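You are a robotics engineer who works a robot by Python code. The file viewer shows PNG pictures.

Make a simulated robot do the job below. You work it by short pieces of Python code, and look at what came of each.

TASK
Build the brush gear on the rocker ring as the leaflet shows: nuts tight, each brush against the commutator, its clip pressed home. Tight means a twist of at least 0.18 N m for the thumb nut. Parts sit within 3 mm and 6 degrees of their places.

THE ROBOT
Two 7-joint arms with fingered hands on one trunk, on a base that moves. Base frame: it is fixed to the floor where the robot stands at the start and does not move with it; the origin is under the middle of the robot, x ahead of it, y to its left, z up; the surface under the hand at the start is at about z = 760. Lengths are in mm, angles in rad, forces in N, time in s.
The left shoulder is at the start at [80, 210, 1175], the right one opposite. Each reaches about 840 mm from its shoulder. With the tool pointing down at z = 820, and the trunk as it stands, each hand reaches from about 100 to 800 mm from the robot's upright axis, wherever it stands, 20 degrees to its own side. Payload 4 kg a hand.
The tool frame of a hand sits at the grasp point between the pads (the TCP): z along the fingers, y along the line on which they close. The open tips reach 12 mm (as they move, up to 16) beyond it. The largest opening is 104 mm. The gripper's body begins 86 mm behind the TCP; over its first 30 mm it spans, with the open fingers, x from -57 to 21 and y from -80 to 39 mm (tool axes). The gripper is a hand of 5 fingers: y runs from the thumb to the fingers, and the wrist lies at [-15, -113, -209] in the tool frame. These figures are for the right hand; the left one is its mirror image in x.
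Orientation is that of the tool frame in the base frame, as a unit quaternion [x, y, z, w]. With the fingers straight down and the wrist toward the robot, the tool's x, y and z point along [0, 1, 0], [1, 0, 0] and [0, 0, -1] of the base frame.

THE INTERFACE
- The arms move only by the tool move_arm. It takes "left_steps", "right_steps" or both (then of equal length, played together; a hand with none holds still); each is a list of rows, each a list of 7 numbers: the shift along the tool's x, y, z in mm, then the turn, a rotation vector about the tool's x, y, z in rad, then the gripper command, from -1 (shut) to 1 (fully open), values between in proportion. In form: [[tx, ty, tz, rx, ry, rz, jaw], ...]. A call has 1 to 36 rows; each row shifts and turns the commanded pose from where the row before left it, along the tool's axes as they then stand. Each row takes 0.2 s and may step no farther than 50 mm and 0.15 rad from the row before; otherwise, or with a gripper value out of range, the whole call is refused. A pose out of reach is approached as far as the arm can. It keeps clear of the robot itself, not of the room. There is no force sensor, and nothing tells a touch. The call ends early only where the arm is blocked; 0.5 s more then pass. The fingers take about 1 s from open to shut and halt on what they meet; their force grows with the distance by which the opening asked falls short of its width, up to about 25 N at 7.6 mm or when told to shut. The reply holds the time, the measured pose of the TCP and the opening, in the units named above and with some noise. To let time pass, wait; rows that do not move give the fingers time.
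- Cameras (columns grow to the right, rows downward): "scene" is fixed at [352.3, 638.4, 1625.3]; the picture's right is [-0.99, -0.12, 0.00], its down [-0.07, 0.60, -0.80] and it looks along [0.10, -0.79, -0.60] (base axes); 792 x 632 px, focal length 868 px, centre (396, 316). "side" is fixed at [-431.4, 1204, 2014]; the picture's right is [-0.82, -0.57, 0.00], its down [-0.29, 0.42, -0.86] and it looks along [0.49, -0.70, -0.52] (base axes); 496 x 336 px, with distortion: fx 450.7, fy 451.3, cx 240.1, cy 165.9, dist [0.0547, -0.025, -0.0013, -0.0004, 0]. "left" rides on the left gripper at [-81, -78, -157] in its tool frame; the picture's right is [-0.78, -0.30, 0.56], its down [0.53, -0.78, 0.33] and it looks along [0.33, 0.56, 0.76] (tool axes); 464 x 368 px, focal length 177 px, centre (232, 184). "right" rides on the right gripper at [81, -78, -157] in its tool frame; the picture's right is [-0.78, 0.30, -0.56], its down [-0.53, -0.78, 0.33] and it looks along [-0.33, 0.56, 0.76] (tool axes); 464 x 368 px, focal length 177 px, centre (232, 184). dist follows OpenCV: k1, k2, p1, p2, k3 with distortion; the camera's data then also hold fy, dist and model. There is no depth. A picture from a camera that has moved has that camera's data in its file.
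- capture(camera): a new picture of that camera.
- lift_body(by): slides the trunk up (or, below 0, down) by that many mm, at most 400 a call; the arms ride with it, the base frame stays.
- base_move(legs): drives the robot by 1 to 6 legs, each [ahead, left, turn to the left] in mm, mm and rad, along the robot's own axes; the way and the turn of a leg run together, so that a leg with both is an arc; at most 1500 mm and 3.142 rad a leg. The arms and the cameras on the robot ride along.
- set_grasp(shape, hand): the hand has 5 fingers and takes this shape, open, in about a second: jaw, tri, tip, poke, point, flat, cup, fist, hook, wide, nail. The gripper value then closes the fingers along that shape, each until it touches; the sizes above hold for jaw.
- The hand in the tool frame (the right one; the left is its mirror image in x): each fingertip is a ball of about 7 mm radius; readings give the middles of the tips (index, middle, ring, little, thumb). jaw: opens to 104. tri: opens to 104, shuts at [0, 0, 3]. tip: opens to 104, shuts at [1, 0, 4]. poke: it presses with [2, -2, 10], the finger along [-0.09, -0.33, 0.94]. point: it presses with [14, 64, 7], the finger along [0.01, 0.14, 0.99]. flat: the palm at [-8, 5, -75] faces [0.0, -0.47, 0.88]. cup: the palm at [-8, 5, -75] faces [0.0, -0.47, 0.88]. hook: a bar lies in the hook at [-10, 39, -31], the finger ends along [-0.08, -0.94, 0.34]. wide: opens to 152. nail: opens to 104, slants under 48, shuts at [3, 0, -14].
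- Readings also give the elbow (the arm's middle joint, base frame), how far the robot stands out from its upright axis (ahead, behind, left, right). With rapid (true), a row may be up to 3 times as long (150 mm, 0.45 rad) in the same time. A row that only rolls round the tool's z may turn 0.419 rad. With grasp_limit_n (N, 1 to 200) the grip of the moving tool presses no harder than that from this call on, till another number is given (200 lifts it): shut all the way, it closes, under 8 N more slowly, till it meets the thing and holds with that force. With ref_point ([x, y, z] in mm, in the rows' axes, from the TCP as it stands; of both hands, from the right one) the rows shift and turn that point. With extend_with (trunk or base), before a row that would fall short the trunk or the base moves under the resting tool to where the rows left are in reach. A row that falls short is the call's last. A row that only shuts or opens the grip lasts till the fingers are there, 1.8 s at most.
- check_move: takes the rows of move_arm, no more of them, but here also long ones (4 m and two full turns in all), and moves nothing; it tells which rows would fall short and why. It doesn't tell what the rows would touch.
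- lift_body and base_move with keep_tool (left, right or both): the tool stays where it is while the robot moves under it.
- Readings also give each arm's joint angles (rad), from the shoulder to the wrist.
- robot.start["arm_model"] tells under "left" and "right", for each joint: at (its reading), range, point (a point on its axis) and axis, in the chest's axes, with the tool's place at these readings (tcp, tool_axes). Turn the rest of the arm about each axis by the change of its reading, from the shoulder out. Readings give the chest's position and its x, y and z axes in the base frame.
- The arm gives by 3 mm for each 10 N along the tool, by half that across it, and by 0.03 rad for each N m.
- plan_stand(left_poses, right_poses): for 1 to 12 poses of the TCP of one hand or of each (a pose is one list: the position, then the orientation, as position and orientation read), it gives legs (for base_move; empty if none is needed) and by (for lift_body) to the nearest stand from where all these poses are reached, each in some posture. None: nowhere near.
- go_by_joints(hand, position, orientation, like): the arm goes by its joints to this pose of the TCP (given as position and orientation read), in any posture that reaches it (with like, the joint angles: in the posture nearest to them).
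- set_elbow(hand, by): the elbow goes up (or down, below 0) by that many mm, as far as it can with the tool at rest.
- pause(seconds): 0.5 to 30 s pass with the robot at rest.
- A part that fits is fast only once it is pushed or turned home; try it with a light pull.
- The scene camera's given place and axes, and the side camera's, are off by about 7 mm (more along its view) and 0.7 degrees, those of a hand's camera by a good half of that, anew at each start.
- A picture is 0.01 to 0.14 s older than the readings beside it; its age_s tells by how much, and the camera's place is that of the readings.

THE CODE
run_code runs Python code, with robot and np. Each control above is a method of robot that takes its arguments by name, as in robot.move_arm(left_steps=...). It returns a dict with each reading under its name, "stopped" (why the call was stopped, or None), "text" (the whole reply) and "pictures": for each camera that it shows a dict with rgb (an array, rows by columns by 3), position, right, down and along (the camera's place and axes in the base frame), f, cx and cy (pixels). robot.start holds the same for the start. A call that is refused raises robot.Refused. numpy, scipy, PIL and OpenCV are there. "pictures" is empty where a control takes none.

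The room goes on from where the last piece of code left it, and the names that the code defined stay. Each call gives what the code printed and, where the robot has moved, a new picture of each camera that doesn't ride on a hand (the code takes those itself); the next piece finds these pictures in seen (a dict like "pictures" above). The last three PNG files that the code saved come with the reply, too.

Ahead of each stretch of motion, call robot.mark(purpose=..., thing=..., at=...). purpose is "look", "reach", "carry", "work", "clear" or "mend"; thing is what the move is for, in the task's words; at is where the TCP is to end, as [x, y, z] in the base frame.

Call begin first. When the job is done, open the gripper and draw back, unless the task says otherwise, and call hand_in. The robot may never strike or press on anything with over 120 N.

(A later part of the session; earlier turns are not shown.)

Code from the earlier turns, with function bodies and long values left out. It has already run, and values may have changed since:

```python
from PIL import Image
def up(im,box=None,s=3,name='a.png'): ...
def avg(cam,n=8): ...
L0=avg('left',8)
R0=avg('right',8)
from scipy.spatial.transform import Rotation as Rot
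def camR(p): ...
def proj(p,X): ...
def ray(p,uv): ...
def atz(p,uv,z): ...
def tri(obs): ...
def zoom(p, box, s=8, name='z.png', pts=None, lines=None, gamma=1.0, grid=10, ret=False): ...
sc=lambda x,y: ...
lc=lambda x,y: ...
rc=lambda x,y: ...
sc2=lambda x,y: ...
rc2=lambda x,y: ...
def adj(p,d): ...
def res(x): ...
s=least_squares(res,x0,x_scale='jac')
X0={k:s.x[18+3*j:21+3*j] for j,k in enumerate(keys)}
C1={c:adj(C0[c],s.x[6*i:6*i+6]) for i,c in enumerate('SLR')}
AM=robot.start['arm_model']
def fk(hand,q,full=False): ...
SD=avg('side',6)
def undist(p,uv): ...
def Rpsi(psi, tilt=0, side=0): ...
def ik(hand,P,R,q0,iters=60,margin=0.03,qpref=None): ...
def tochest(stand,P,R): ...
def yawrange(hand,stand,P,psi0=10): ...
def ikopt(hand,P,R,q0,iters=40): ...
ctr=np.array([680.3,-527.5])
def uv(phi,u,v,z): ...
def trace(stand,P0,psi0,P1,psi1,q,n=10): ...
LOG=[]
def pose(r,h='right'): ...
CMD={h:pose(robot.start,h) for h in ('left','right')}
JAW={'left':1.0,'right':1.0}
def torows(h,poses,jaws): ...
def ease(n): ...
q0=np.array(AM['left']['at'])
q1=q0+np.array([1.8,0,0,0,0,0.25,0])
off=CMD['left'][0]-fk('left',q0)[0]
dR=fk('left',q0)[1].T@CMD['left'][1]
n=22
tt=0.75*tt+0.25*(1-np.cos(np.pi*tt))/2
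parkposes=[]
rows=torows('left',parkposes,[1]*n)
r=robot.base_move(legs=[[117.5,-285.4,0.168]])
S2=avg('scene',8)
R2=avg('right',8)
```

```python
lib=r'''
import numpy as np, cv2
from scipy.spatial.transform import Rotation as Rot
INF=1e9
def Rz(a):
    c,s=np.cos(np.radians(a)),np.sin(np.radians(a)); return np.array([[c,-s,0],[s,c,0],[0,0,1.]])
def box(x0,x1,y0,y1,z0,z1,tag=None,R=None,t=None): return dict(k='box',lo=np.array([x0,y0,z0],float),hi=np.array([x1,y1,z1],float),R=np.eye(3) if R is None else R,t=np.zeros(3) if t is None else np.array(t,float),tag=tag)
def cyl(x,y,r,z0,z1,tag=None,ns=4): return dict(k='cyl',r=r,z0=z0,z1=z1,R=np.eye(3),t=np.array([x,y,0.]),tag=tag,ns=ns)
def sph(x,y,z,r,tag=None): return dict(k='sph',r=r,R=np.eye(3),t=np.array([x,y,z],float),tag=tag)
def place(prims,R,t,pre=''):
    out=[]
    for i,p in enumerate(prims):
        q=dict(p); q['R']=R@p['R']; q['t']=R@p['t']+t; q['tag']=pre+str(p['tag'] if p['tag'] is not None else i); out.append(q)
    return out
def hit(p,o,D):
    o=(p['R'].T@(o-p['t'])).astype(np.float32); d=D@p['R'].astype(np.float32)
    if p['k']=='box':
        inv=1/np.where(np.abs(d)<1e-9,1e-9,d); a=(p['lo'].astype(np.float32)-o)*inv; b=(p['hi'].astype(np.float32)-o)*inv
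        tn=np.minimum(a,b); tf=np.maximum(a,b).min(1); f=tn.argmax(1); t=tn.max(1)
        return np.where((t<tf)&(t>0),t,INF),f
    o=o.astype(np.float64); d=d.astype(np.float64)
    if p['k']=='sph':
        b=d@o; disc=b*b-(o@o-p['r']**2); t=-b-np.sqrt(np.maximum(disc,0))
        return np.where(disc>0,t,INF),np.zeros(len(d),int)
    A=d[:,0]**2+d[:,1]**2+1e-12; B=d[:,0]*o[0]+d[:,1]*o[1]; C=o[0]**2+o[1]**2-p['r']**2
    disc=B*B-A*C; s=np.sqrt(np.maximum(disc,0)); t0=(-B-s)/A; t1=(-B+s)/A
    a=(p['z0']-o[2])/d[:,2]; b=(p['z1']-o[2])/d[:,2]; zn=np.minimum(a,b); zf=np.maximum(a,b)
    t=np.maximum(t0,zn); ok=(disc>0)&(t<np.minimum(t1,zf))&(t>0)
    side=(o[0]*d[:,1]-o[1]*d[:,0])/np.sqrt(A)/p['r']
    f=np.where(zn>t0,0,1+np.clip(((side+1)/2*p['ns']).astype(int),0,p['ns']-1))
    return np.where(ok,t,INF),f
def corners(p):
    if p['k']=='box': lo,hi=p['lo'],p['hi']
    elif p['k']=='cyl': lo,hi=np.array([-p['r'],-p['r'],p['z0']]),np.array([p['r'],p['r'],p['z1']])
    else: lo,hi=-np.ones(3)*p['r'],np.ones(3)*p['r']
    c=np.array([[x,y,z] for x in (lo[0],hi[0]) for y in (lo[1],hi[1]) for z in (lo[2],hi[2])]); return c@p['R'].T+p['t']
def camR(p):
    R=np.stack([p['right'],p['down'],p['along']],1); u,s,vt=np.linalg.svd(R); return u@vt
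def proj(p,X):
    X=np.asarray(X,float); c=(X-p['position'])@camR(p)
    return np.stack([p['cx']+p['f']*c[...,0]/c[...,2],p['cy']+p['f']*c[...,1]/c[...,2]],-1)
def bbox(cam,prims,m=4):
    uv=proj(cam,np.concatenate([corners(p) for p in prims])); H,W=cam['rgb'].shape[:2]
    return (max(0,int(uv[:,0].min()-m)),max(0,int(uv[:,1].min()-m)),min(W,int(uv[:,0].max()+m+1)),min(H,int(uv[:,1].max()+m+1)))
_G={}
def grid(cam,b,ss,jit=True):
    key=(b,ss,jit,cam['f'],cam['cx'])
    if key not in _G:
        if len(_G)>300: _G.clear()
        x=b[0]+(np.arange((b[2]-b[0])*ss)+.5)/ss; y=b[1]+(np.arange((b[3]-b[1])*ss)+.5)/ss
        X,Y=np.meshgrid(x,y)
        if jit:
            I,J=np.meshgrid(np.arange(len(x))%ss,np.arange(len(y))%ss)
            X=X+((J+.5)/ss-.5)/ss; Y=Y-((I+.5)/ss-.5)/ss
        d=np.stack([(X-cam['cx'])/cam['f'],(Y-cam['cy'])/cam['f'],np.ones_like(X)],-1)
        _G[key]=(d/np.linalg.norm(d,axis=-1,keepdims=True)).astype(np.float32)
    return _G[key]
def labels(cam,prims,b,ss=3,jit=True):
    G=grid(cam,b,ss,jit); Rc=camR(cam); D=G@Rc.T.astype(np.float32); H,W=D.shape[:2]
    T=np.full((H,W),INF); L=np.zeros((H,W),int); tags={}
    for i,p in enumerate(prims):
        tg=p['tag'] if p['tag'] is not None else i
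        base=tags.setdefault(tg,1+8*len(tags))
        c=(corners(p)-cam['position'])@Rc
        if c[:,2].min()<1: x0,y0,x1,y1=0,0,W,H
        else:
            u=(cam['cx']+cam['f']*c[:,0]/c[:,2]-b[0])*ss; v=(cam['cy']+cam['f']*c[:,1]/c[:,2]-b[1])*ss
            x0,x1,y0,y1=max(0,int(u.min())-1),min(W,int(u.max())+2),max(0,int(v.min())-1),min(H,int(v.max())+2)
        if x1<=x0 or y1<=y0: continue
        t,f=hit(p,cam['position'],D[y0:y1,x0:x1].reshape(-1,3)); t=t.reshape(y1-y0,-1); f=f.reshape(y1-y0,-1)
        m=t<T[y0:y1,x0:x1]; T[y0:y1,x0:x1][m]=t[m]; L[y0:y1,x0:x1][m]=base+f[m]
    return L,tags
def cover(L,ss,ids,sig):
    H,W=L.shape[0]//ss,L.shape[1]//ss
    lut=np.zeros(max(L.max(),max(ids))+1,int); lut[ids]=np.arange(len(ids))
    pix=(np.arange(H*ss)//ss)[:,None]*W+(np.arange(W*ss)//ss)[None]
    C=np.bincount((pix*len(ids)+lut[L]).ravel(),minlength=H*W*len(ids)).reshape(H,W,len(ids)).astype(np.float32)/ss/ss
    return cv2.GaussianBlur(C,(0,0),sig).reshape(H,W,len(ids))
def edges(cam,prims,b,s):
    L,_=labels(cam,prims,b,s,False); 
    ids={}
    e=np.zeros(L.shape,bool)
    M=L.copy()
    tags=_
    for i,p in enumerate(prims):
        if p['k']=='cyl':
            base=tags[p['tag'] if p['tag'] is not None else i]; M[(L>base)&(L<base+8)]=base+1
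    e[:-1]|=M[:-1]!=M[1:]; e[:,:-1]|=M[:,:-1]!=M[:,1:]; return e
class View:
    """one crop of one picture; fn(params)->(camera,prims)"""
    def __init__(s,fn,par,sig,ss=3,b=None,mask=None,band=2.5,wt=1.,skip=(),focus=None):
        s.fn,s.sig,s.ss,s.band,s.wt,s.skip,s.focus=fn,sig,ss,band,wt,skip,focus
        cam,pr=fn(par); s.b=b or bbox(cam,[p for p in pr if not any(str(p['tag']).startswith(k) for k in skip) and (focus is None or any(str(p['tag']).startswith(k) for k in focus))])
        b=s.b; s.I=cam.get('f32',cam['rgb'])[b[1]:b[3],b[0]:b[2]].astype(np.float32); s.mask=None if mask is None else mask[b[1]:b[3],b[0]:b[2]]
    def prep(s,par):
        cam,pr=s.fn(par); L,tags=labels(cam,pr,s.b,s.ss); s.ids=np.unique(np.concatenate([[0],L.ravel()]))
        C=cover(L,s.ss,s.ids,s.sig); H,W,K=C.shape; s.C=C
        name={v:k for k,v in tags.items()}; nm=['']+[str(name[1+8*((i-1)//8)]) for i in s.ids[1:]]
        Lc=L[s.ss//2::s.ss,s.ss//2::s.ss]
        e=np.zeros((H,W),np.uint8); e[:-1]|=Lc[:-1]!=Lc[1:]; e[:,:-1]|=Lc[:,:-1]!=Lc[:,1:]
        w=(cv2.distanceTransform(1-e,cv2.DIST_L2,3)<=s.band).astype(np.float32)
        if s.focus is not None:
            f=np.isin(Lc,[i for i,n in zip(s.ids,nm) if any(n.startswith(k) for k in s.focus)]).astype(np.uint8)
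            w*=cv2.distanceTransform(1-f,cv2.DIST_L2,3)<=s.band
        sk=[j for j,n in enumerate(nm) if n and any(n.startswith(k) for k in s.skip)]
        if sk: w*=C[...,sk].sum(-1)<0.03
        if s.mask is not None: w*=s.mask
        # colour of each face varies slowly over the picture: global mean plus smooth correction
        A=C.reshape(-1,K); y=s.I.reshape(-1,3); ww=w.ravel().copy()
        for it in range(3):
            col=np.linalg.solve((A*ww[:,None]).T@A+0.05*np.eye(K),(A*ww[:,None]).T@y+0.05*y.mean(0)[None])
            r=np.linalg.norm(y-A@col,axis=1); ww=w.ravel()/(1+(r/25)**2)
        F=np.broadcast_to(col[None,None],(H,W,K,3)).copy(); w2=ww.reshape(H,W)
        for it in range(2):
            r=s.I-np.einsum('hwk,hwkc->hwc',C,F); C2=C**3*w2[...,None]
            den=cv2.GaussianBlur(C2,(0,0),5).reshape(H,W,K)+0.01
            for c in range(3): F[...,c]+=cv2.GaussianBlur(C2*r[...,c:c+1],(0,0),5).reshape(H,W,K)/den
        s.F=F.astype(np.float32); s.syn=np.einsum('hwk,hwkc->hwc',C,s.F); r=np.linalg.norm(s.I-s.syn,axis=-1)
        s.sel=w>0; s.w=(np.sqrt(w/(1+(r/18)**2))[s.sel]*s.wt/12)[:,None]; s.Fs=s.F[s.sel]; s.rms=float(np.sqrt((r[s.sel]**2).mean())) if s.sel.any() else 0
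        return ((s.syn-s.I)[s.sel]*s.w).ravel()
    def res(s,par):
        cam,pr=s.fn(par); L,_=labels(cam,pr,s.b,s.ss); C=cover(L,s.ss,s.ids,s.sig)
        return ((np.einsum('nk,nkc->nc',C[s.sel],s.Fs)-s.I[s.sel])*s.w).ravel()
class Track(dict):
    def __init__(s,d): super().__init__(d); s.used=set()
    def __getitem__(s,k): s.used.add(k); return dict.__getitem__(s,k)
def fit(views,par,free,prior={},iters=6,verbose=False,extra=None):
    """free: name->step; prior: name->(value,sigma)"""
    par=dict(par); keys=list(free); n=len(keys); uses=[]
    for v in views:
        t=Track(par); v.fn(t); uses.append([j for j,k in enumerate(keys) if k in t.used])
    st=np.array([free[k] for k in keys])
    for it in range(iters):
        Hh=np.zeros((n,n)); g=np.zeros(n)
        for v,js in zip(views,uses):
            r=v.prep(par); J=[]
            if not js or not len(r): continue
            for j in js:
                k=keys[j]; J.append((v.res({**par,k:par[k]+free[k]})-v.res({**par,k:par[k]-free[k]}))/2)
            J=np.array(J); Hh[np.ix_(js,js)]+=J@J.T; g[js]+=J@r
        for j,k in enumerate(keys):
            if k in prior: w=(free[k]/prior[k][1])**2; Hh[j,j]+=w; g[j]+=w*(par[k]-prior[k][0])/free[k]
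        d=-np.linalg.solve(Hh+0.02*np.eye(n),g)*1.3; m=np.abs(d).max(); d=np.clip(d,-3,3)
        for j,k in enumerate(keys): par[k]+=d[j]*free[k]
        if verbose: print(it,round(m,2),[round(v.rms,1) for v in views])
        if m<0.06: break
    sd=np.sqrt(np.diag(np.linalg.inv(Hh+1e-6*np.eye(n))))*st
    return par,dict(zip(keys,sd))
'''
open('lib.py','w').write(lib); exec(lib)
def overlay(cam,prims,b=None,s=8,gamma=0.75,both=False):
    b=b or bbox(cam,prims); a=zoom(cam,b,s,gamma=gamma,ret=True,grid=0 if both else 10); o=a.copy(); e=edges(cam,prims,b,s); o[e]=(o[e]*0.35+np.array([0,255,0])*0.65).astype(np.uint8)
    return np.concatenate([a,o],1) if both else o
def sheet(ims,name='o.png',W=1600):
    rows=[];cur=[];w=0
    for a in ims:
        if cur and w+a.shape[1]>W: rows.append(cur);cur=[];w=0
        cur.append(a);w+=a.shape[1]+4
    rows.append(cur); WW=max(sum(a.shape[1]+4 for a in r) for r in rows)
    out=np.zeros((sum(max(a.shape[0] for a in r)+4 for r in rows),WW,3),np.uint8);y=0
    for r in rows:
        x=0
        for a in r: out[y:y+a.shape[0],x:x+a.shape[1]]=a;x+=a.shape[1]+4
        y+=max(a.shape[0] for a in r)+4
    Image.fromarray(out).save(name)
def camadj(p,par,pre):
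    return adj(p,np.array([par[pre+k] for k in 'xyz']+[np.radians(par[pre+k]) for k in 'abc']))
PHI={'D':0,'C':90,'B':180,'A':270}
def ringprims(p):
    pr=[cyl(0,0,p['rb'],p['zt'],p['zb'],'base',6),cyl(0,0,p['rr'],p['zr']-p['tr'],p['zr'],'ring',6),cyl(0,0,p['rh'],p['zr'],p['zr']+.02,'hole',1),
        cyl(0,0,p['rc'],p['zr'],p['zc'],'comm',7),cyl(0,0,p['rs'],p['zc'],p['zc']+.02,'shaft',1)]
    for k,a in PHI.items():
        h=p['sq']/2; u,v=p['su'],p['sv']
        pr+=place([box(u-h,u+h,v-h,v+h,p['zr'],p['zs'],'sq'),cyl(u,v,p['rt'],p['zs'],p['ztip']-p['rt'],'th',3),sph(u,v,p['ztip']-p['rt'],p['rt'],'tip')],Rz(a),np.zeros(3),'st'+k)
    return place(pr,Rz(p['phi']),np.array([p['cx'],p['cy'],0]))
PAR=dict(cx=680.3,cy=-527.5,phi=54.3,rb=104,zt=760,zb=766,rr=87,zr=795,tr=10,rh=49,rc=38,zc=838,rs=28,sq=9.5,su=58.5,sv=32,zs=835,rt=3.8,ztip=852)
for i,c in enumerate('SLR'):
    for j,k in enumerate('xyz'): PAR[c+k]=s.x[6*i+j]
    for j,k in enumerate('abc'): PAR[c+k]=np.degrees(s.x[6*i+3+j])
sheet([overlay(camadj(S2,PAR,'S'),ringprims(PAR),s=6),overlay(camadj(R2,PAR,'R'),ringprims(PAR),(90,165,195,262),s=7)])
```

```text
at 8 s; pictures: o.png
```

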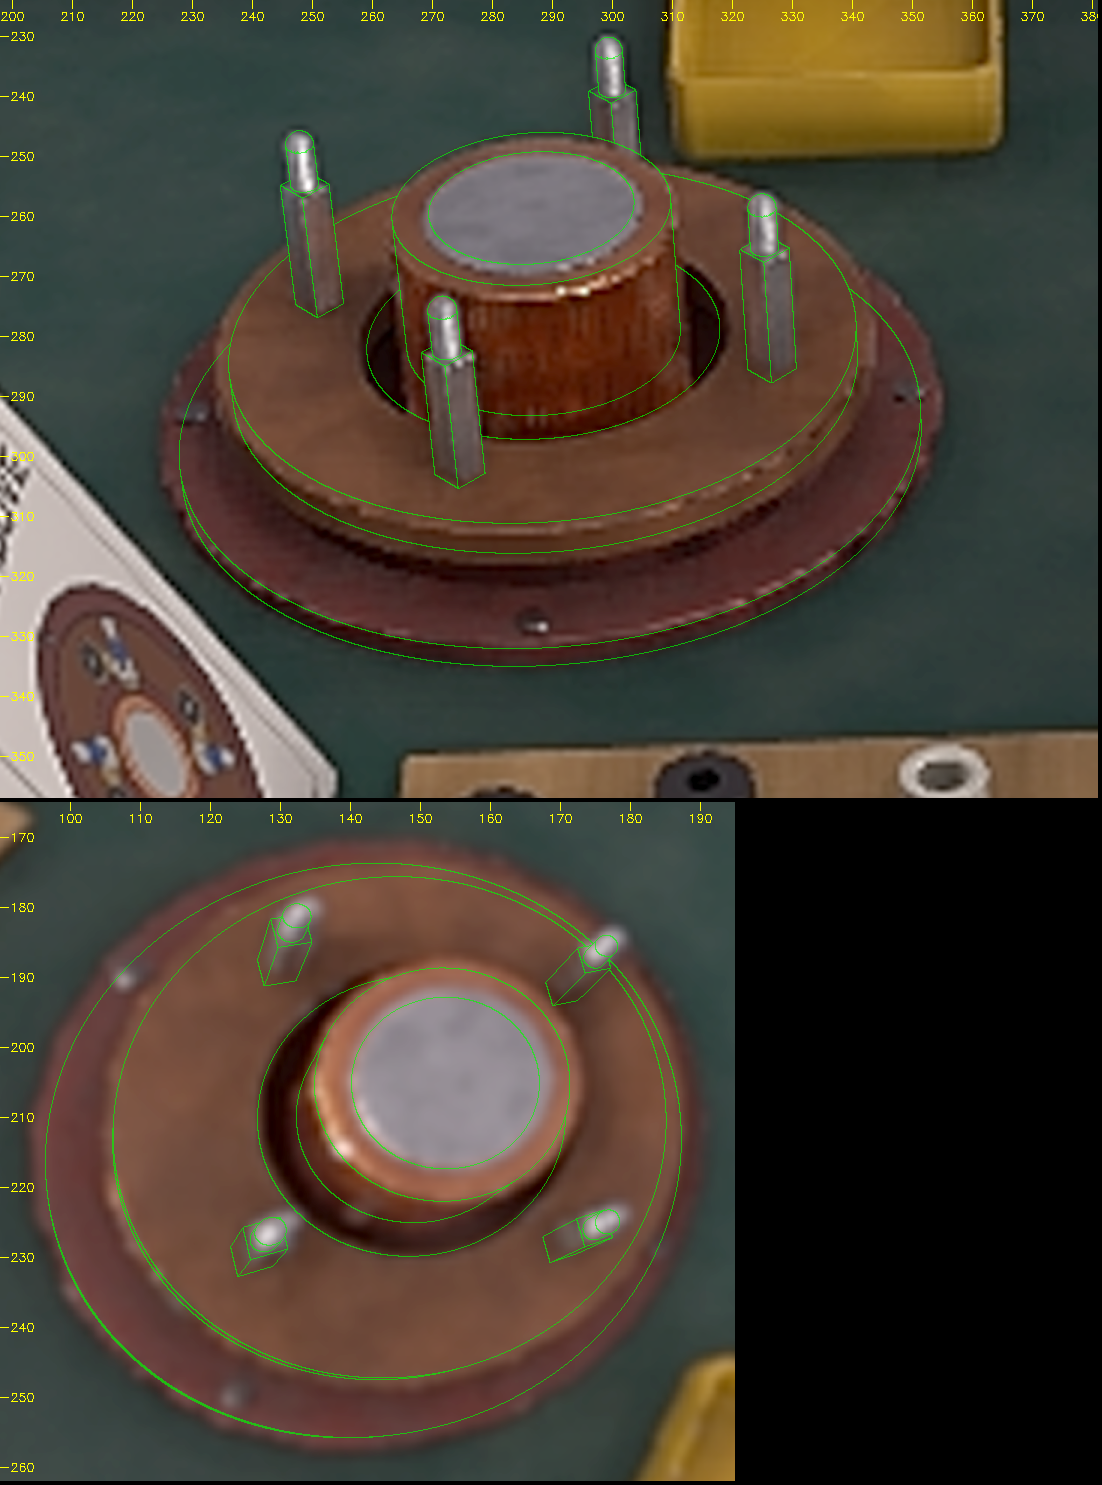

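```python
lib2=r'''
def ivl(p,o,d):
    if p['k']=='box':
        inv=1/np.where(np.abs(d)<1e-9,1e-9,d); a=(p['lo']-o)*inv; b=(p['hi']-o)*inv
        tn=np.minimum(a,b); tf=np.maximum(a,b); return tn.max(1),tf.min(1),tn.argmax(1),tf.argmin(1)
    if p['k']=='sph':
        b=d@o; disc=b*b-(o@o-p['r']**2); s=np.sqrt(np.maximum(disc,0)); z=np.zeros(len(d),int)
        return np.where(disc>0,-b-s,INF),np.where(disc>0,-b+s,-INF),z,z
    A=d[:,0]**2+d[:,1]**2+1e-12; B=d[:,0]*o[0]+d[:,1]*o[1]; C=o[0]**2+o[1]**2-p['r']**2
    disc=B*B-A*C; s=np.sqrt(np.maximum(disc,0)); t0=(-B-s)/A; t1=(-B+s)/A
    a=(p['z0']-o[2])/d[:,2]; b=(p['z1']-o[2])/d[:,2]; zn=np.minimum(a,b); zf=np.maximum(a,b)
    side=(o[0]*d[:,1]-o[1]*d[:,0])/np.sqrt(A)/p['r']
    f=np.where(zn>t0,0,1+np.clip(((side+1)/2*p['ns']).astype(int),0,p['ns']-1))
    return np.where(disc>0,np.maximum(t0,zn),INF),np.where(disc>0,np.minimum(t1,zf),-INF),f,np.zeros(len(d),int)
def hit(p,o,D):
    o=p['R'].T@(o-p['t']); d=D@p['R']
    t,tf,f,_=ivl(p,o,d)
    if 'sub' in p:
        q=p['sub']; a,b,_,g=ivl(q,o-q['t'],d); m=(a<=t)&(t<b)
        t=np.where(m,b,t); f=np.where(m,7 if p['k']=='cyl' else 4+g,f)
    return np.where((t<tf)&(t>0),t,INF),f
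def minus(p,q): p['sub']=dict(q); p['sub']['t']=q['t']-p['t']; return p
def edges(cam,prims,b,s):
    L,tags=labels(cam,prims,b,s,False); e=np.zeros(L.shape,bool); M=L.copy()
    for i,p in enumerate(prims):
        if p['k']=='cyl':
            base=tags[p['tag'] if p['tag'] is not None else i]; M[(L>base)&(L<base+7)]=base+1
    e[:-1]|=M[:-1]!=M[1:]; e[:,:-1]|=M[:,:-1]!=M[:,1:]; return e
'''
open('lib2.py','w').write(lib2); exec(lib2)
def ringprims(p):
    pr=[cyl(0,0,p['rb'],p['zb']-6,p['zb'],'base',5),minus(cyl(0,0,p['rr'],p['zr']-p['tr'],p['zr'],'ring',5),cyl(0,0,p['rh'],700,900)),cyl(0,0,p['rh']+25,p['zb'],p['zb']+.02,'hole',1),
        cyl(0,0,p['rc'],p['zb'],p['zc'],'comm',6),cyl(0,0,p['rs'],p['zc'],p['zc']+.02,'shaft',1)]
    for k,a in PHI.items():
        h=p['sq']/2; u,v=p['su'],p['sv']
        pr+=place([box(u-h,u+h,v-h,v+h,p['zr'],p['zs'],'sq'),cyl(u,v,p['rt'],p['zs'],p['ztip']-p['rt'],'th',3),sph(u,v,p['ztip']-p['rt'],p['rt'],'tip')],Rz(a),np.zeros(3),'st'+k)
    return place(pr,Rz(p['phi']),np.array([p['cx'],p['cy'],0]))
# part frames: origin on the underside, x outward (u), y counter-clockwise (v)
def m_spacer(p): return [minus(cyl(0,0,p['sp_r'],0,p['sp_h'],'b',3),cyl(0,0,p['sp_i'],-1,99))]
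def m_nut(p): return [minus(cyl(0,0,p['n_r'],p['n_c'],p['n_h'],'b',2),cyl(0,0,p['n_i'],-1,99)),minus(cyl(0,0,p['n_rc'],0,p['n_c'],'c',1),cyl(0,0,p['n_i'],-1,99))]
def m_holder(p): # origin: the socket's axis
    a=p['h_s']/2;i=p['h_i']/2;v=-p['sv'];w=p['h_w']/2;t=p['h_t']
    return [minus(box(-a,a,-a,a,0,p['h_hs'],'sock'),box(-i,i,-i,i,-1,99)),
            box(-p['h_b'],p['h_b'],v+w,-a,0,p['h_hb'],'br'),
            minus(box(p['h_u0'],p['h_u1'],v-w,v+w,0,p['h_h'],'box'),box(-99,99,v-w+t,v+w-t,p['h_t0'],p['h_h']-p['h_t1'])),
            cyl(p['h_pu'],v,p['h_pr'],p['h_h'],p['h_h']+p['h_ph'],'pin',1)]
def m_brush(p): # origin: middle of the underside
    l=p['b_l']/2;w=p['b_w']/2
    return [box(-l,l-p['b_r'],-w,w,0,p['b_h'],'body'),box(l-p['b_r'],l,-w,w,0,p['b_h']-p['b_c'],'red')]
MOD={'S':m_spacer,'N':m_nut,'H':m_holder,'B':m_brush}
def onboard(p,k):
    R=Rz(p[k+'_a']) if k[0] not in 'SN' else np.eye(3)
    return place(MOD[k[0]](p),R,np.array([p[k+'_x'],p[k+'_y'],p['zbd']]),k)
PAR.update(rb=109,rr=90,rc=39,rs=29.5,zc=836.5,rh=50,sq=9,zbd=771.5,sp_r=11,sp_h=15,sp_i=7,n_r=12.5,n_c=5,n_h=15,n_i=4,n_rc=8,
  h_s=18,h_i=10,h_w=19,h_t=3,h_hs=26,h_b=7,h_hb=9,h_u0=-14,h_u1=14,h_h=26,h_t0=3,h_t1=3,h_pu=0,h_pr=2,h_ph=4,b_l=40,b_w=12,b_r=4,b_h=19,b_c=1)
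for k in ['S1','S2','S3','N1','N2','N3','N4','H1','H2','H3','H4']: PAR[k+'_x'],PAR[k+'_y']=X0[k][:2]
PAR['S4_x'],PAR['S4_y']=atz(C1['R'],rc(1170,944),786.5)[:2]
for i in '1234':
    d=X0['H'+i]-X0['P'+i]; PAR['H'+i+'_a']=np.degrees(np.arctan2(d[1],d[0]))-90
for k,(a,b) in dict(B1=((901,1320),(897,1158)),B2=((891,1092),(888,940)),B3=((883,850),(877,712)),B4=((270,403),(440,403))).items():
    A=atz(C1['S'],sc(*a),790.5);B=atz(C1['S'],sc(*b),790.5); PAR[k+'_x'],PAR[k+'_y']=((A+B)/2)[:2]; PAR[k+'_a']=np.degrees(np.arctan2(*(B-A)[1::-1])); print(k,(A+B)/2,np.linalg.norm(A-B),PAR[k+'_a'])
PARTS=[a+i for a in 'SNHB' for i in '1234']
def allparts(p,ks=PARTS): return sum([onboard(p,k) for k in ks],[])
sheet([overlay(camadj(S2,PAR,'S'),allparts(PAR),s=7)])
```

```text
B1 [456.71 -22.4  790.5 ] 39.90404790160174 -80.9976000768345
B2 [466.51 -78.94 790.5 ] 40.81955630855056 -81.18152404035115
B3 [ 477.7  -144.19  790.5 ] 40.80193393554783 -80.13947946639227
B4 [ 617.58 -249.16  790.5 ] 40.13456065949694 -173.19193644814055
at 8 s; pictures: o.png
```

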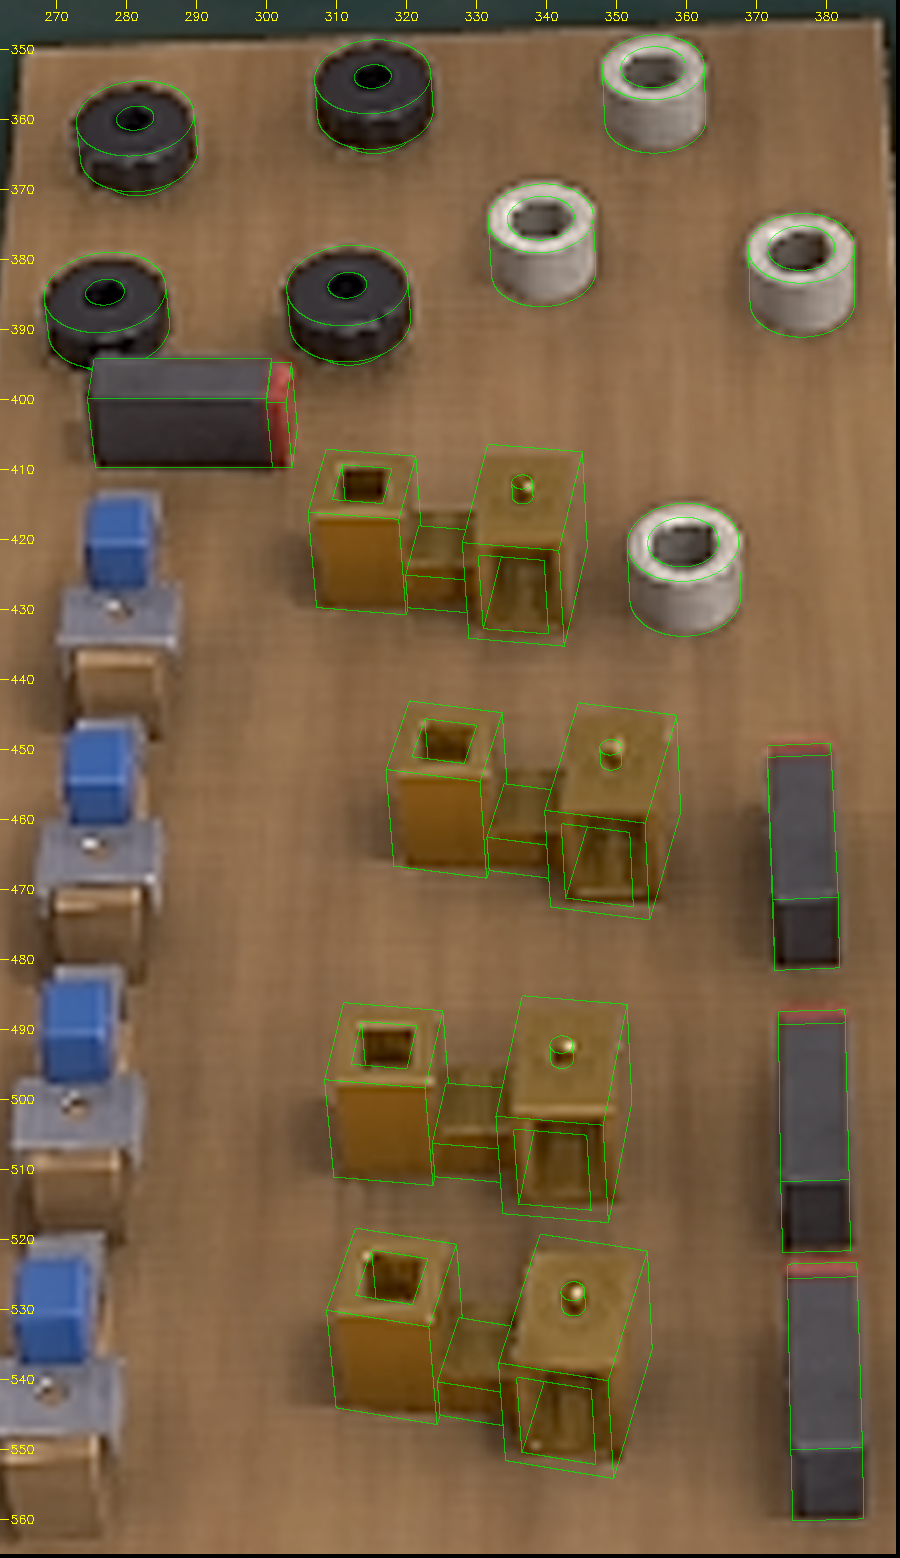

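```python
import time
for i in '1234': PAR['H'+i+'_a']+=9
PAR.update(h_u0=-18,h_u1=8,h_pu=-5,sv=31.6,su=58.8,phi=54.8)
def inview(cam,pr,m=2):
    uv=proj(cam,np.concatenate([corners(p) for p in pr])); H,W=cam['rgb'].shape[:2]
    return uv[:,0].min()>m and uv[:,1].min()>m and uv[:,0].max()<W-m and uv[:,1].max()<H-m
def partview(pic,c,k,par,others=(),**kw):
    return View(lambda p:(camadj(pic,p,c),allparts(p,[k]+list(others))),par,0.55 if c=='S' else 0.95,focus=[k],**kw)
def ringview(pic,c,par,**kw): return View(lambda p:(camadj(pic,p,c),ringprims(p)),par,0.55 if c=='S' else 0.95,**kw)
V=[]
for pic,c in [(S2,'S'),(L0,'L'),(R0,'R'),(R2,'R')]:
    for k in PARTS:
        if inview(camadj(pic,PAR,c),onboard(PAR,k)): V.append(partview(pic,c,k,PAR,['B4'] if k=='N1' else ['N1'] if k=='B4' else []))
V+=[ringview(S2,'S',PAR,b=(220,225,360,340)),ringview(R2,'R',PAR,b=(90,165,195,262))]
print(len(V))
free={}
for k in PARTS:
    free[k+'_x']=.4;free[k+'_y']=.4
    if k[0] in 'HB': free[k+'_a']=1.
for k in 'zbd sp_r sp_h sp_i n_r n_c n_h n_i h_s h_i h_w h_t h_hs h_b h_hb h_u0 h_u1 h_h h_t0 h_t1 h_pu h_ph b_l b_w b_r b_h cx cy rb zb rr zr tr rh rc zc rs sq su sv zs rt ztip'.split(): free[k]=.4
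free['phi']=.3
prior={k:(PAR[k],3) for k in free}
for c in 'SLR':
    for k in 'xyz': free[c+k]=.4; prior[c+k]=(0,(1.0 if c=='S' else 0.55)*(7 if k=='z' else 4)/3)
    for k in 'abc': free[c+k]=.03 if c=='S' else .07; prior[c+k]=(0,(0.4 if c=='S' else 0.25)/3)
t=time.time();PAR1,sd=fit(V,PAR,free,prior,iters=8,verbose=False);print(time.time()-t)
print({k:(round(PAR1[k],2),round(sd[k],2)) for k in free})
```

```text
47
81.87262177467346
{'S1_x': (np.float64(511.66), np.float64(0.05)), 'S1_y': (np.float64(-217.54), np.float64(0.05)), 'S2_x': (np.float64(557.05), np.float64(0.06)), 'S2_y': (np.float64(-311.11), np.float64(0.06)), 'S3_x': (np.float64(501.62), np.float64(0.06)), 'S3_y': (np.float64(-307.48), np.float64(0.06)), 'S4_x': (np.float64(541.94), np.float64(0.05)), 'S4_y': (np.float64(-362.08), np.float64(0.05)), 'N1_x': (np.float64(642.6), np.float64(0.07)), 'N1_y': (np.float64(-275.64), np.float64(0.07)), 'N2_x': (np.float64(593.43), np.float64(0.07)), 'N2_y': (np.float64(-284.44), np.float64(0.07)), 'N3_x': (np.float64(649.91), np.float64(0.07)), 'N3_y': (np.float64(-331.67), np.float64(0.07)), 'N4_x': (np.float64(601.65), np.float64(0.08)), 'N4_y': (np.float64(-352.04), np.float64(0.07)), 'H1_x': (np.float64(530.96), np.float64(0.06)), 'H1_y': (np.float64(-22.79), np.float64(0.07)), 'H1_a': (np.float64(-87.82), np.float64(0.19)), 'H2_x': (np.float64(541.94), np.float64(0.06)), 'H2_y': (np.float64(-73.08), np.float64(0.06)), 'H2_a': (np.float64(-82.0), np.float64(0.16)), 'H3_x': (np.float64(545.36), np.float64(0.06)), 'H3_y': (np.float64(-148.01), np.float64(0.07)), 'H3_a': (np.float64(-85.08), np.float64(0.18)), 'H4_x': (np.float64(575.24), np.float64(0.06)), 'H4_y': (np.float64(-214.71), np.float64(0.07)), 'H4_a': (np.float64(-83.09), np.float64(0.18)), 'B1_x':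 (np.float64(456.33), np.float64(0.07)), 'B1_y': (np.float64(-21.06), np.float64(0.08)), 'B1_a': (np.float64(-80.0), np.float64(0.08)), 'B2_x': (np.float64(466.31), np.float64(0.09)), 'B2_y': (np.float64(-77.34), np.float64(0.1)), 'B2_a': (np.float64(-81.18), np.float64(0.27)), 'B3_x': (np.float64(477.45), np.float64(0.06)), 'B3_y': (np.float64(-142.36), np.float64(0.08)), 'B3_a': (np.float64(-79.92), np.float64(0.11)), 'B4_x': (np.float64(618.27), np.float64(0.08)), 'B4_y': (np.float64(-247.55), np.float64(0.07)), 'B4_a': (np.float64(-175.78), np.float64(0.22)), 'zbd': (np.float64(771.46), np.float64(0.07)), 'sp_r': (np.float64(10.92), np.float64(0.01)), 'sp_h': (np.float64(13.61), np.float64(0.06)), 'sp_i': (np.float64(6.98), np.float64(0.02)), 'n_r': (np.float64(12.77), np.float64(0.03)), 'n_c': (np.float64(3.43), np.float64(0.09)), 'n_h': (np.float64(12.91), np.float64(0.08)), 'n_i': (np.float64(3.78), np.float64(0.05)), 'h_s': (np.float64(17.03), np.float64(0.05)), 'h_i': (np.float64(9.3), np.float64(0.04)), 'h_w': (np.float64(18.57), np.float64(0.07)), 'h_t': (np.float64(2.58), np.float64(0.08)), 'h_hs': (np.float64(24.87), np.float64(0.07)), 'h_b': (np.float64(8.62), np.float64(0.07)), 'h_hb': (np.float64(9.86), np.float64(0.14)), 'h_u0': (np.float64(-15.9), np.float64(0.09)), 'h_u1': (np.float64(8.79), np.float64(0.09)), 'h_h': (np.float64(24.12), np.float64(0.08)), 'h_t0': (np.float64(6.43), np.float64(0.23)), 'h_t1': (np.float64(0.05), np.float64(0.0)), 'h_pu': (np.float64(-2.85), np.float64(0.13)), 'h_ph': (np.float64(4.62), np.float64(0.2)), 'b_l': (np.float64(39.83), np.float64(0.08)), 'b_w': (np.float64(12.71), np.float64(0.05)), 'b_r': (np.float64(3.45), np.float64(0.07)), 'b_h': (np.float64(18.98), np.float64(0.08)), 'cx': (np.float64(681.66), np.float64(0.05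)), 'cy': (np.float64(-527.59), np.float64(0.05)), 'rb': (np.float64(109.62), np.float64(0.06)), 'zb': (np.float64(768.74), np.float64(0.09)), 'rr': (np.float64(91.38), np.float64(0.06)), 'zr': (np.float64(793.75), np.float64(0.09)), 'tr': (np.float64(10.77), np.float64(0.11)), 'rh': (np.float64(50.67), np.float64(0.05)), 'rc': (np.float64(40.09), np.float64(0.04)), 'zc': (np.float64(834.5), np.float64(0.08)), 'rs': (np.float64(30.12), np.float64(0.06)), 'sq': (np.float64(8.81), np.float64(0.07)), 'su': (np.float64(58.98), np.float64(0.04)), 'sv': (np.float64(31.94), np.float64(0.04)), 'zs': (np.float64(833.52), np.float64(0.12)), 'rt': (np.float64(3.21), np.float64(0.03)), 'ztip': (np.float64(850.88), np.float64(0.08)), 'phi': (np.float64(55.05), np.float64(0.04)), 'Sx': (np.float64(-0.59), np.float64(0.06)), 'Sy': (np.float64(1.53), np.float64(0.05)), 'Sz': (np.float64(1.77), np.float64(0.08)), 'Sa': (np.float64(-0.21), np.float64(0.0)), 'Sb': (np.float64(-0.02), np.float64(0.0)), 'Sc': (np.float64(0.11), np.float64(0.0)), 'Lx': (np.float64(-0.48), np.float64(0.11)), 'Ly': (np.float64(0.11), np.float64(0.18)), 'Lz': (np.float64(0.64), np.float64(0.12)), 'La': (np.float64(-0.3), np.float64(0.02)), 'Lb': (np.float64(-0.26), np.float64(0.01)), 'Lc': (np.float64(-0.18), np.float64(0.02)), 'Rx': (np.float64(1.43), np.float64(0.07)), 'Ry': (np.float64(2.51), np.float64(0.1)), 'Rz': (np.float64(-2.99), np.float64(0.07)), 'Ra': (np.float64(0.16), np.float64(0.01)), 'Rb': (np.float64(-0.03), np.float64(0.01)), 'Rc': (np.float64(-0.14), np.float64(0.01))}
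at 8 s; pictures: none, as the robot has not moved
```

```python
PAR=PAR1; PAR.update(h_t0=2.5,h_t1=2.5)
from scipy.spatial.transform import Slerp
CMD['right']=pose(LOG[-1])
def psi_of(R): return np.degrees(np.arctan2(R[1,1],R[0,1]))
HIST=[]
def note(r,quiet=False):
    LOG.append(r); P,R=pose(r); Pc,Rc=CMD['right']; dr=Rot.from_matrix(R@Rc.T).as_rotvec()
    HIST.append((r['t'],Pc.copy(),Rc.copy(),P,R))
    if not quiet: print(f"t={r['t']} P={P} psi={psi_of(R):.1f} w={r['right_width']} err={P-Pc} rot={np.degrees(dr)}"+(f" STOPPED {r['stopped']}" if r['stopped'] else ''))
    return r
def send(poses,jaws,quiet=False,**kw):
    r=None
    for i in range(0,len(poses),36):
        rows=torows('right',poses[i:i+36],jaws[i:i+36]); r=robot.move_arm(right_steps=rows,**kw)
        CMD['right']=poses[i:i+36][-1]; JAW['right']=jaws[i:i+36][-1]; note(r,quiet)
        if r['stopped']: print(r['text']); raise RuntimeError('stopped')
    return r
def path(wps,v=45,w=0.135,blend=True):
    """wps: (P,R,jaw[,v]); rows along the polyline, corners rounded by one smoothing pass"""
    P0,R0=CMD['right'];j0=JAW['right'];T=[0];Ps=[P0];Rs=[R0];Js=[j0]
    for wp in wps:
        P,R,j=wp[:3]; P=np.array(P,float); vv=wp[3] if len(wp)>3 else v
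        R=Rs[-1] if R is None else Rpsi(R) if np.isscalar(R) else R; j=Js[-1] if j is None else j
        d=max(np.linalg.norm(P-Ps[-1])/vv,Rot.from_matrix(Rs[-1].T@R).magnitude()/w,1e-3)
        T.append(T[-1]+d);Ps.append(P);Rs.append(R);Js.append(j)
    n=int(np.ceil(T[-1]-1e-6)); t=np.linspace(0,T[-1],n+1)
    Pp=np.stack([np.interp(t,T,np.array(Ps)[:,i]) for i in range(3)],1)
    Rr=Slerp(T,Rot.from_matrix(np.array(Rs)))(np.clip(t,0,T[-1])).as_matrix()
    return [(Pp[i],Rr[i]) for i in range(1,n+1)],[float(np.clip(x,-1,1)) for x in np.interp(t,T,Js)[1:]]
def go(*wps,v=45,w=0.135,quiet=False,check=False,**kw):
    ps,js=path(wps,v,w)
    if check:
        c=robot.check_move(right_steps=torows('right',ps[:36],js[:36]))
        if 'every row is in reach' not in c['text']: print(c['text']); raise RuntimeError('reach')
    return send(ps,js,quiet,**kw)
def jw(width): return float(np.clip(2*width/104-1,-1,1))
def mark(purpose,thing,at): robot.mark(purpose=purpose,thing=thing,at=[round(float(x),1) for x in at])
PICS=[]
def snap(n=4,scene=False):
    p=avg('right',n); p['reading']=LOG[-1]; p['cmd']=CMD['right']; PICS.append(p)
    if scene: p['scene']=avg('scene',n)
    return p
mark('reach','spacer',[542,-362,781])
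r=robot.set_grasp(shape='tri',hand='right'); note(r); print(r['right_fingertips'])
r=go(([610,-480,935],9.6,jw(60)),check=True); print(r['text'])
p=snap(6,True)
zoom(p,(0,0,464,368),3,'r.png',grid=20)
```

```text
t=8.9 P=[ 635.8 -593.9 1093.5] psi=9.7 w=102.2 err=[-1.9  0.3  0. ] rot=[-0.07 -0.09 -0.  ]
[[8.4, 57.4, 3.1], [-9.0, 59.1, 3.6], [-25.2, -7.1, -50.2], [-36.8, -9.6, -56.4], [-0.1, -59.2, 1.6]]
t=10.4 P=[ 611.6 -478.9  934.3] psi=9.5 w=62.9 err=[ 1.6  1.1 -0.7] rot=[-0.09  0.07 -0.11]
t: 10.4
left_position: [166.9, 465.1, 1093.0]
left_orientation: [-0.188, 0.975, 0.118, -0.014]
left_width: 103.6
left_shape: jaw
left_fingertips: [[-6.3, 58.0, 3.5], [11.4, 58.9, 4.7], [28.7, 60.4, 0.0], [43.2, 56.7, -18.9], [0.5, -58.7, 2.1]]
left_joint angles: [0.843, 1.141, 0.667, 1.682, -0.808, -1.566, -0.169]
left_elbow: [337.2, 170.8, 1038.2]
right_position: [611.6, -478.9, 934.3]
right_orientation: [0.646, 0.763, -0.001, 0.0]
right_width: 62.9
right_shape: tri
right_fingertips: [[9.5, 38.6, 3.7], [-9.1, 39.2, 4.4], [-25.7, -7.2, -55.1], [-36.3, -8.2, -61.3], [-0.5, -38.1, 2.9]]
right_joint angles: [1.316, 0.717, -1.147, 2.145, 0.663, -1.648, 0.293]
right_elbow: [316.4, -646.0, 944.4]
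right joints allow a turn about the tool's z of: [0.698, -3.665]
trunk travel left (down, up): [-551.0, 289.0]
robot x, y, heading: [141.1, -269.4, 0.174]
stands out: [497.0, 270.0, 788.0, 471.0]
chest position: [144.6, -267.4, 1176.0]
chest axes: [[0.986, 0.1668, -0.0017], [-0.1668, 0.986, -0.0008], [0.0015, 0.0011, 1.0]]
at 10 s; pictures: scene, side, r.png
```

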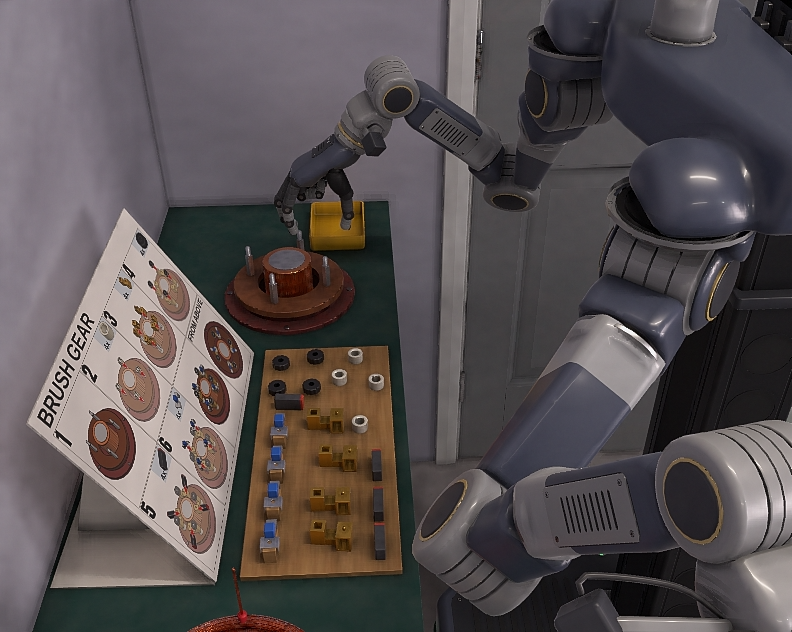

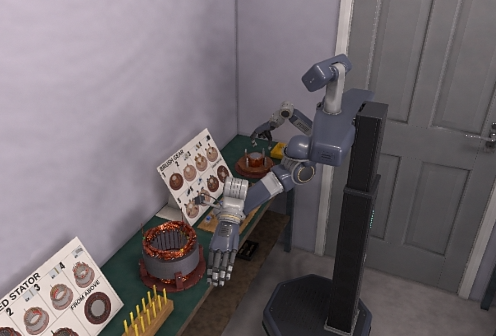

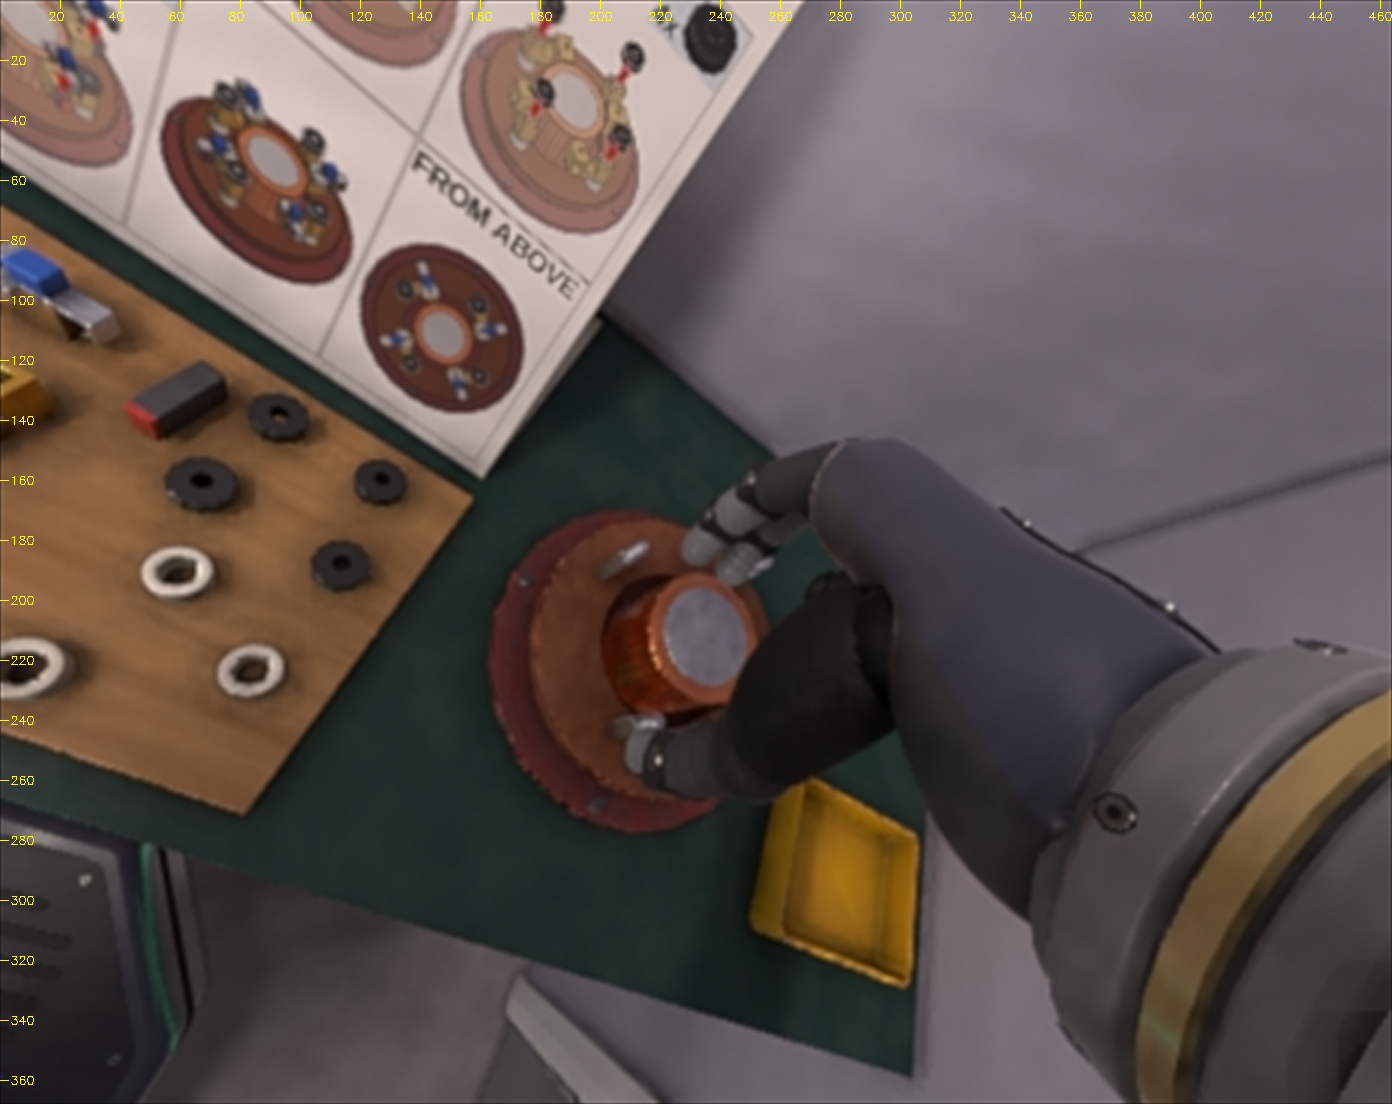

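```python
print(p['position'],p['age_s'],p['right'],p['along'])
rs=[];cs=[]
for i in range(8):
    r=robot.pause(seconds=0.5); c=robot.capture(camera='right')['pictures']['right']; rs.append(r);cs.append(c)
    P,R=pose(r); print(r['t'],P,r['right_orientation'],r['right_width'],c['position'],R.T@(c['position']-P),np.round(c['along'],4).tolist(),r['right_joint angles'],r['chest position'])
c=robot.check_move(right_steps=[[0,0,0,0,0,0,JAW['right']]]); print(c)
```

```text
[ 519.9 -412.9 1092.6] 0.043 [ 0.42 -0.72  0.56] [ 0.6  -0.24 -0.76]
10.9 [ 611.3 -479.2  933.9] [0.646, 0.764, 0.0, -0.001] 60.4 [ 519.6 -413.4 1092.3] [  80.37  -79.69 -158.17] [0.6022, -0.2361, -0.7627] [1.319, 0.716, -1.148, 2.145, 0.665, -1.648, 0.291] [144.6, -267.6, 1176.0]
11.4 [ 611.3 -479.4  934. ] [0.646, 0.764, 0.0, -0.001] 60.3 [ 520.2 -412.7 1091.3] [  81.15  -78.95 -157.07] [0.6014, -0.2361, -0.7633] [1.319, 0.716, -1.147, 2.145, 0.665, -1.648, 0.291] [144.6, -267.7, 1176.0]
11.9 [ 611.3 -479.4  934. ] [0.646, 0.764, 0.0, -0.001] 60.3 [ 520.2 -412.8 1091.3] [  81.06  -78.97 -157.07] [0.6014, -0.2361, -0.7633] [1.319, 0.716, -1.147, 2.145, 0.665, -1.648, 0.291] [144.6, -267.7, 1176.0]
12.5 [ 611.3 -479.4  934. ] [0.646, 0.764, 0.0, -0.001] 60.3 [ 520.2 -412.8 1091.3] [  81.06  -78.97 -157.07] [0.6013, -0.2361, -0.7634] [1.319, 0.716, -1.147, 2.145, 0.665, -1.648, 0.291] [144.6, -267.7, 1176.0]
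13.0 [ 611.3 -479.3  934. ] [0.646, 0.764, 0.0, -0.001] 60.3 [ 520.2 -412.8 1091.3] [  80.96  -78.98 -157.07] [0.6013, -0.236, -0.7634] [1.319, 0.716, -1.147, 2.145, 0.665, -1.648, 0.291] [144.6, -267.7, 1176.0]
13.5 [ 611.3 -479.4  934. ] [0.646, 0.764, 0.0, -0.001] 60.3 [ 520.2 -412.8 1091.3] [  81.06  -78.97 -157.07] [0.6013, -0.236, -0.7634] [1.319, 0.716, -1.147, 2.145, 0.665, -1.648, 0.291] [144.6, -267.7, 1176.0]
14.0 [ 611.3 -479.4  933.9] [0.646, 0.764, 0.0, -0.001] 60.3 [ 520.2 -412.8 1091.3] [  81.06  -78.97 -157.17] [0.6013, -0.236, -0.7634] [1.319, 0.716, -1.147, 2.145, 0.665, -1.648, 0.291] [144.6, -267.7, 1176.0]
14.5 [ 611.3 -479.4  934. ] [0.646, 0.764, 0.0, -0.001] 60.3 [ 520.2 -412.8 1091.3] [  81.06  -78.97 -157.07] [0.6013, -0.2361, -0.7634] [1.319, 0.716, -1.147, 2.145, 0.665, -1.648, 0.291] [144.6, -267.7, 1176.0]
{'stopped': None, 'text': 'every row is in reach\nright fingertips at the last pose, as now bent (base frame): [[644.0, -465.0, 931.0], [647.0, -482.0, 931.0], [606.0, -505.0, 990.0], [607.0, -517.0, 996.0], [571.0, -486.0, 932.0]]', 'every row is in reach': '', 'right fingertips at the last pose, as now bent (base frame)': [[644.0, -465.0, 931.0], [647.0, -482.0, 931.0], [606.0, -505.0, 990.0], [607.0, -517.0, 996.0], [571.0, -486.0, 932.0]], 'pictures': {}}
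at 14 s; pictures: scene, side
```

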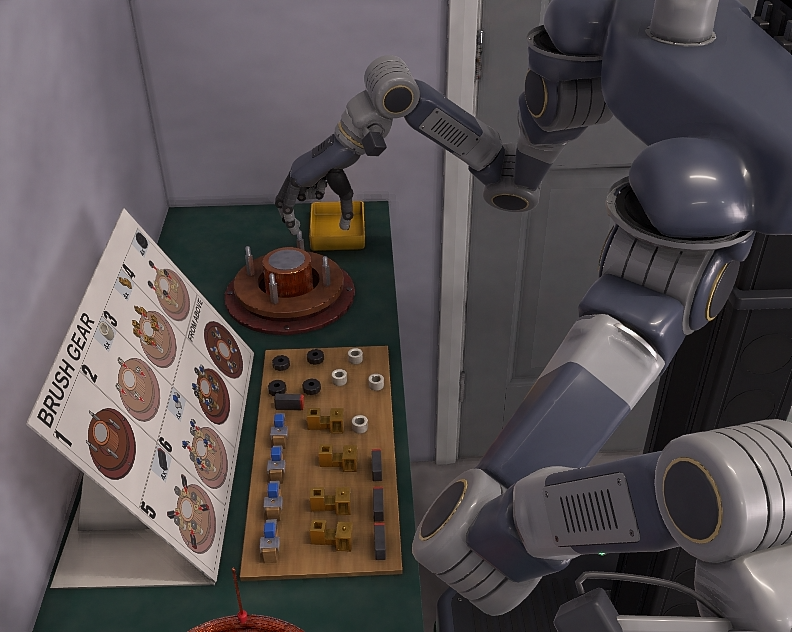

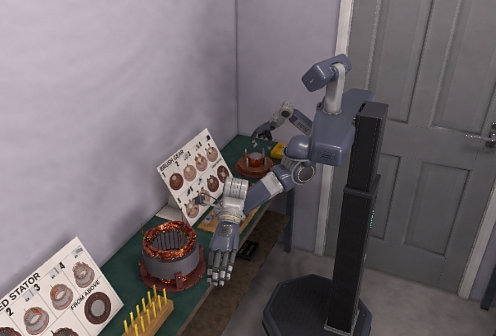

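```python
LOG.append(rs[-1]); PICS.pop(); p1=snap(6,True)
CMD['right']=(pose(rs[-1])[0],CMD['right'][1])
r=go(([542,-362,822],9.6,jw(40))); print(r['right_fingertips'],r['right_elbow'])
p2=snap(6,True)
c=robot.check_move(right_steps=[[0,0,0,0,0,0,JAW['right']]]); print(c['text'])
P,R=pose(r); print(R.T@(p2['position']-P))
zoom(p2,(0,0,464,368),3,'r.png',grid=20)
```

```text
t=16.3 P=[ 540.3 -363.9  819.5] psi=9.6 w=40.0 err=[-1.7 -1.9 -2.5] rot=[ 0.07  0.09 -0.03]
[[8.3, 26.6, 4.1], [-8.8, 26.9, 3.7], [-25.2, -7.3, -54.8], [-35.4, -7.9, -61.4], [-0.2, -28.6, 2.9]] [257.2, -621.0, 919.0]
every row is in reach
right fingertips at the last pose, as now bent (base frame): [[565.0, -350.0, 819.0], [568.0, -367.0, 819.0], [537.0, -388.0, 878.0], [538.0, -399.0, 885.0], [512.0, -367.0, 820.0]]
[  80.21  -78.19 -155.58]
at 16 s; pictures: scene, side, r.png
```

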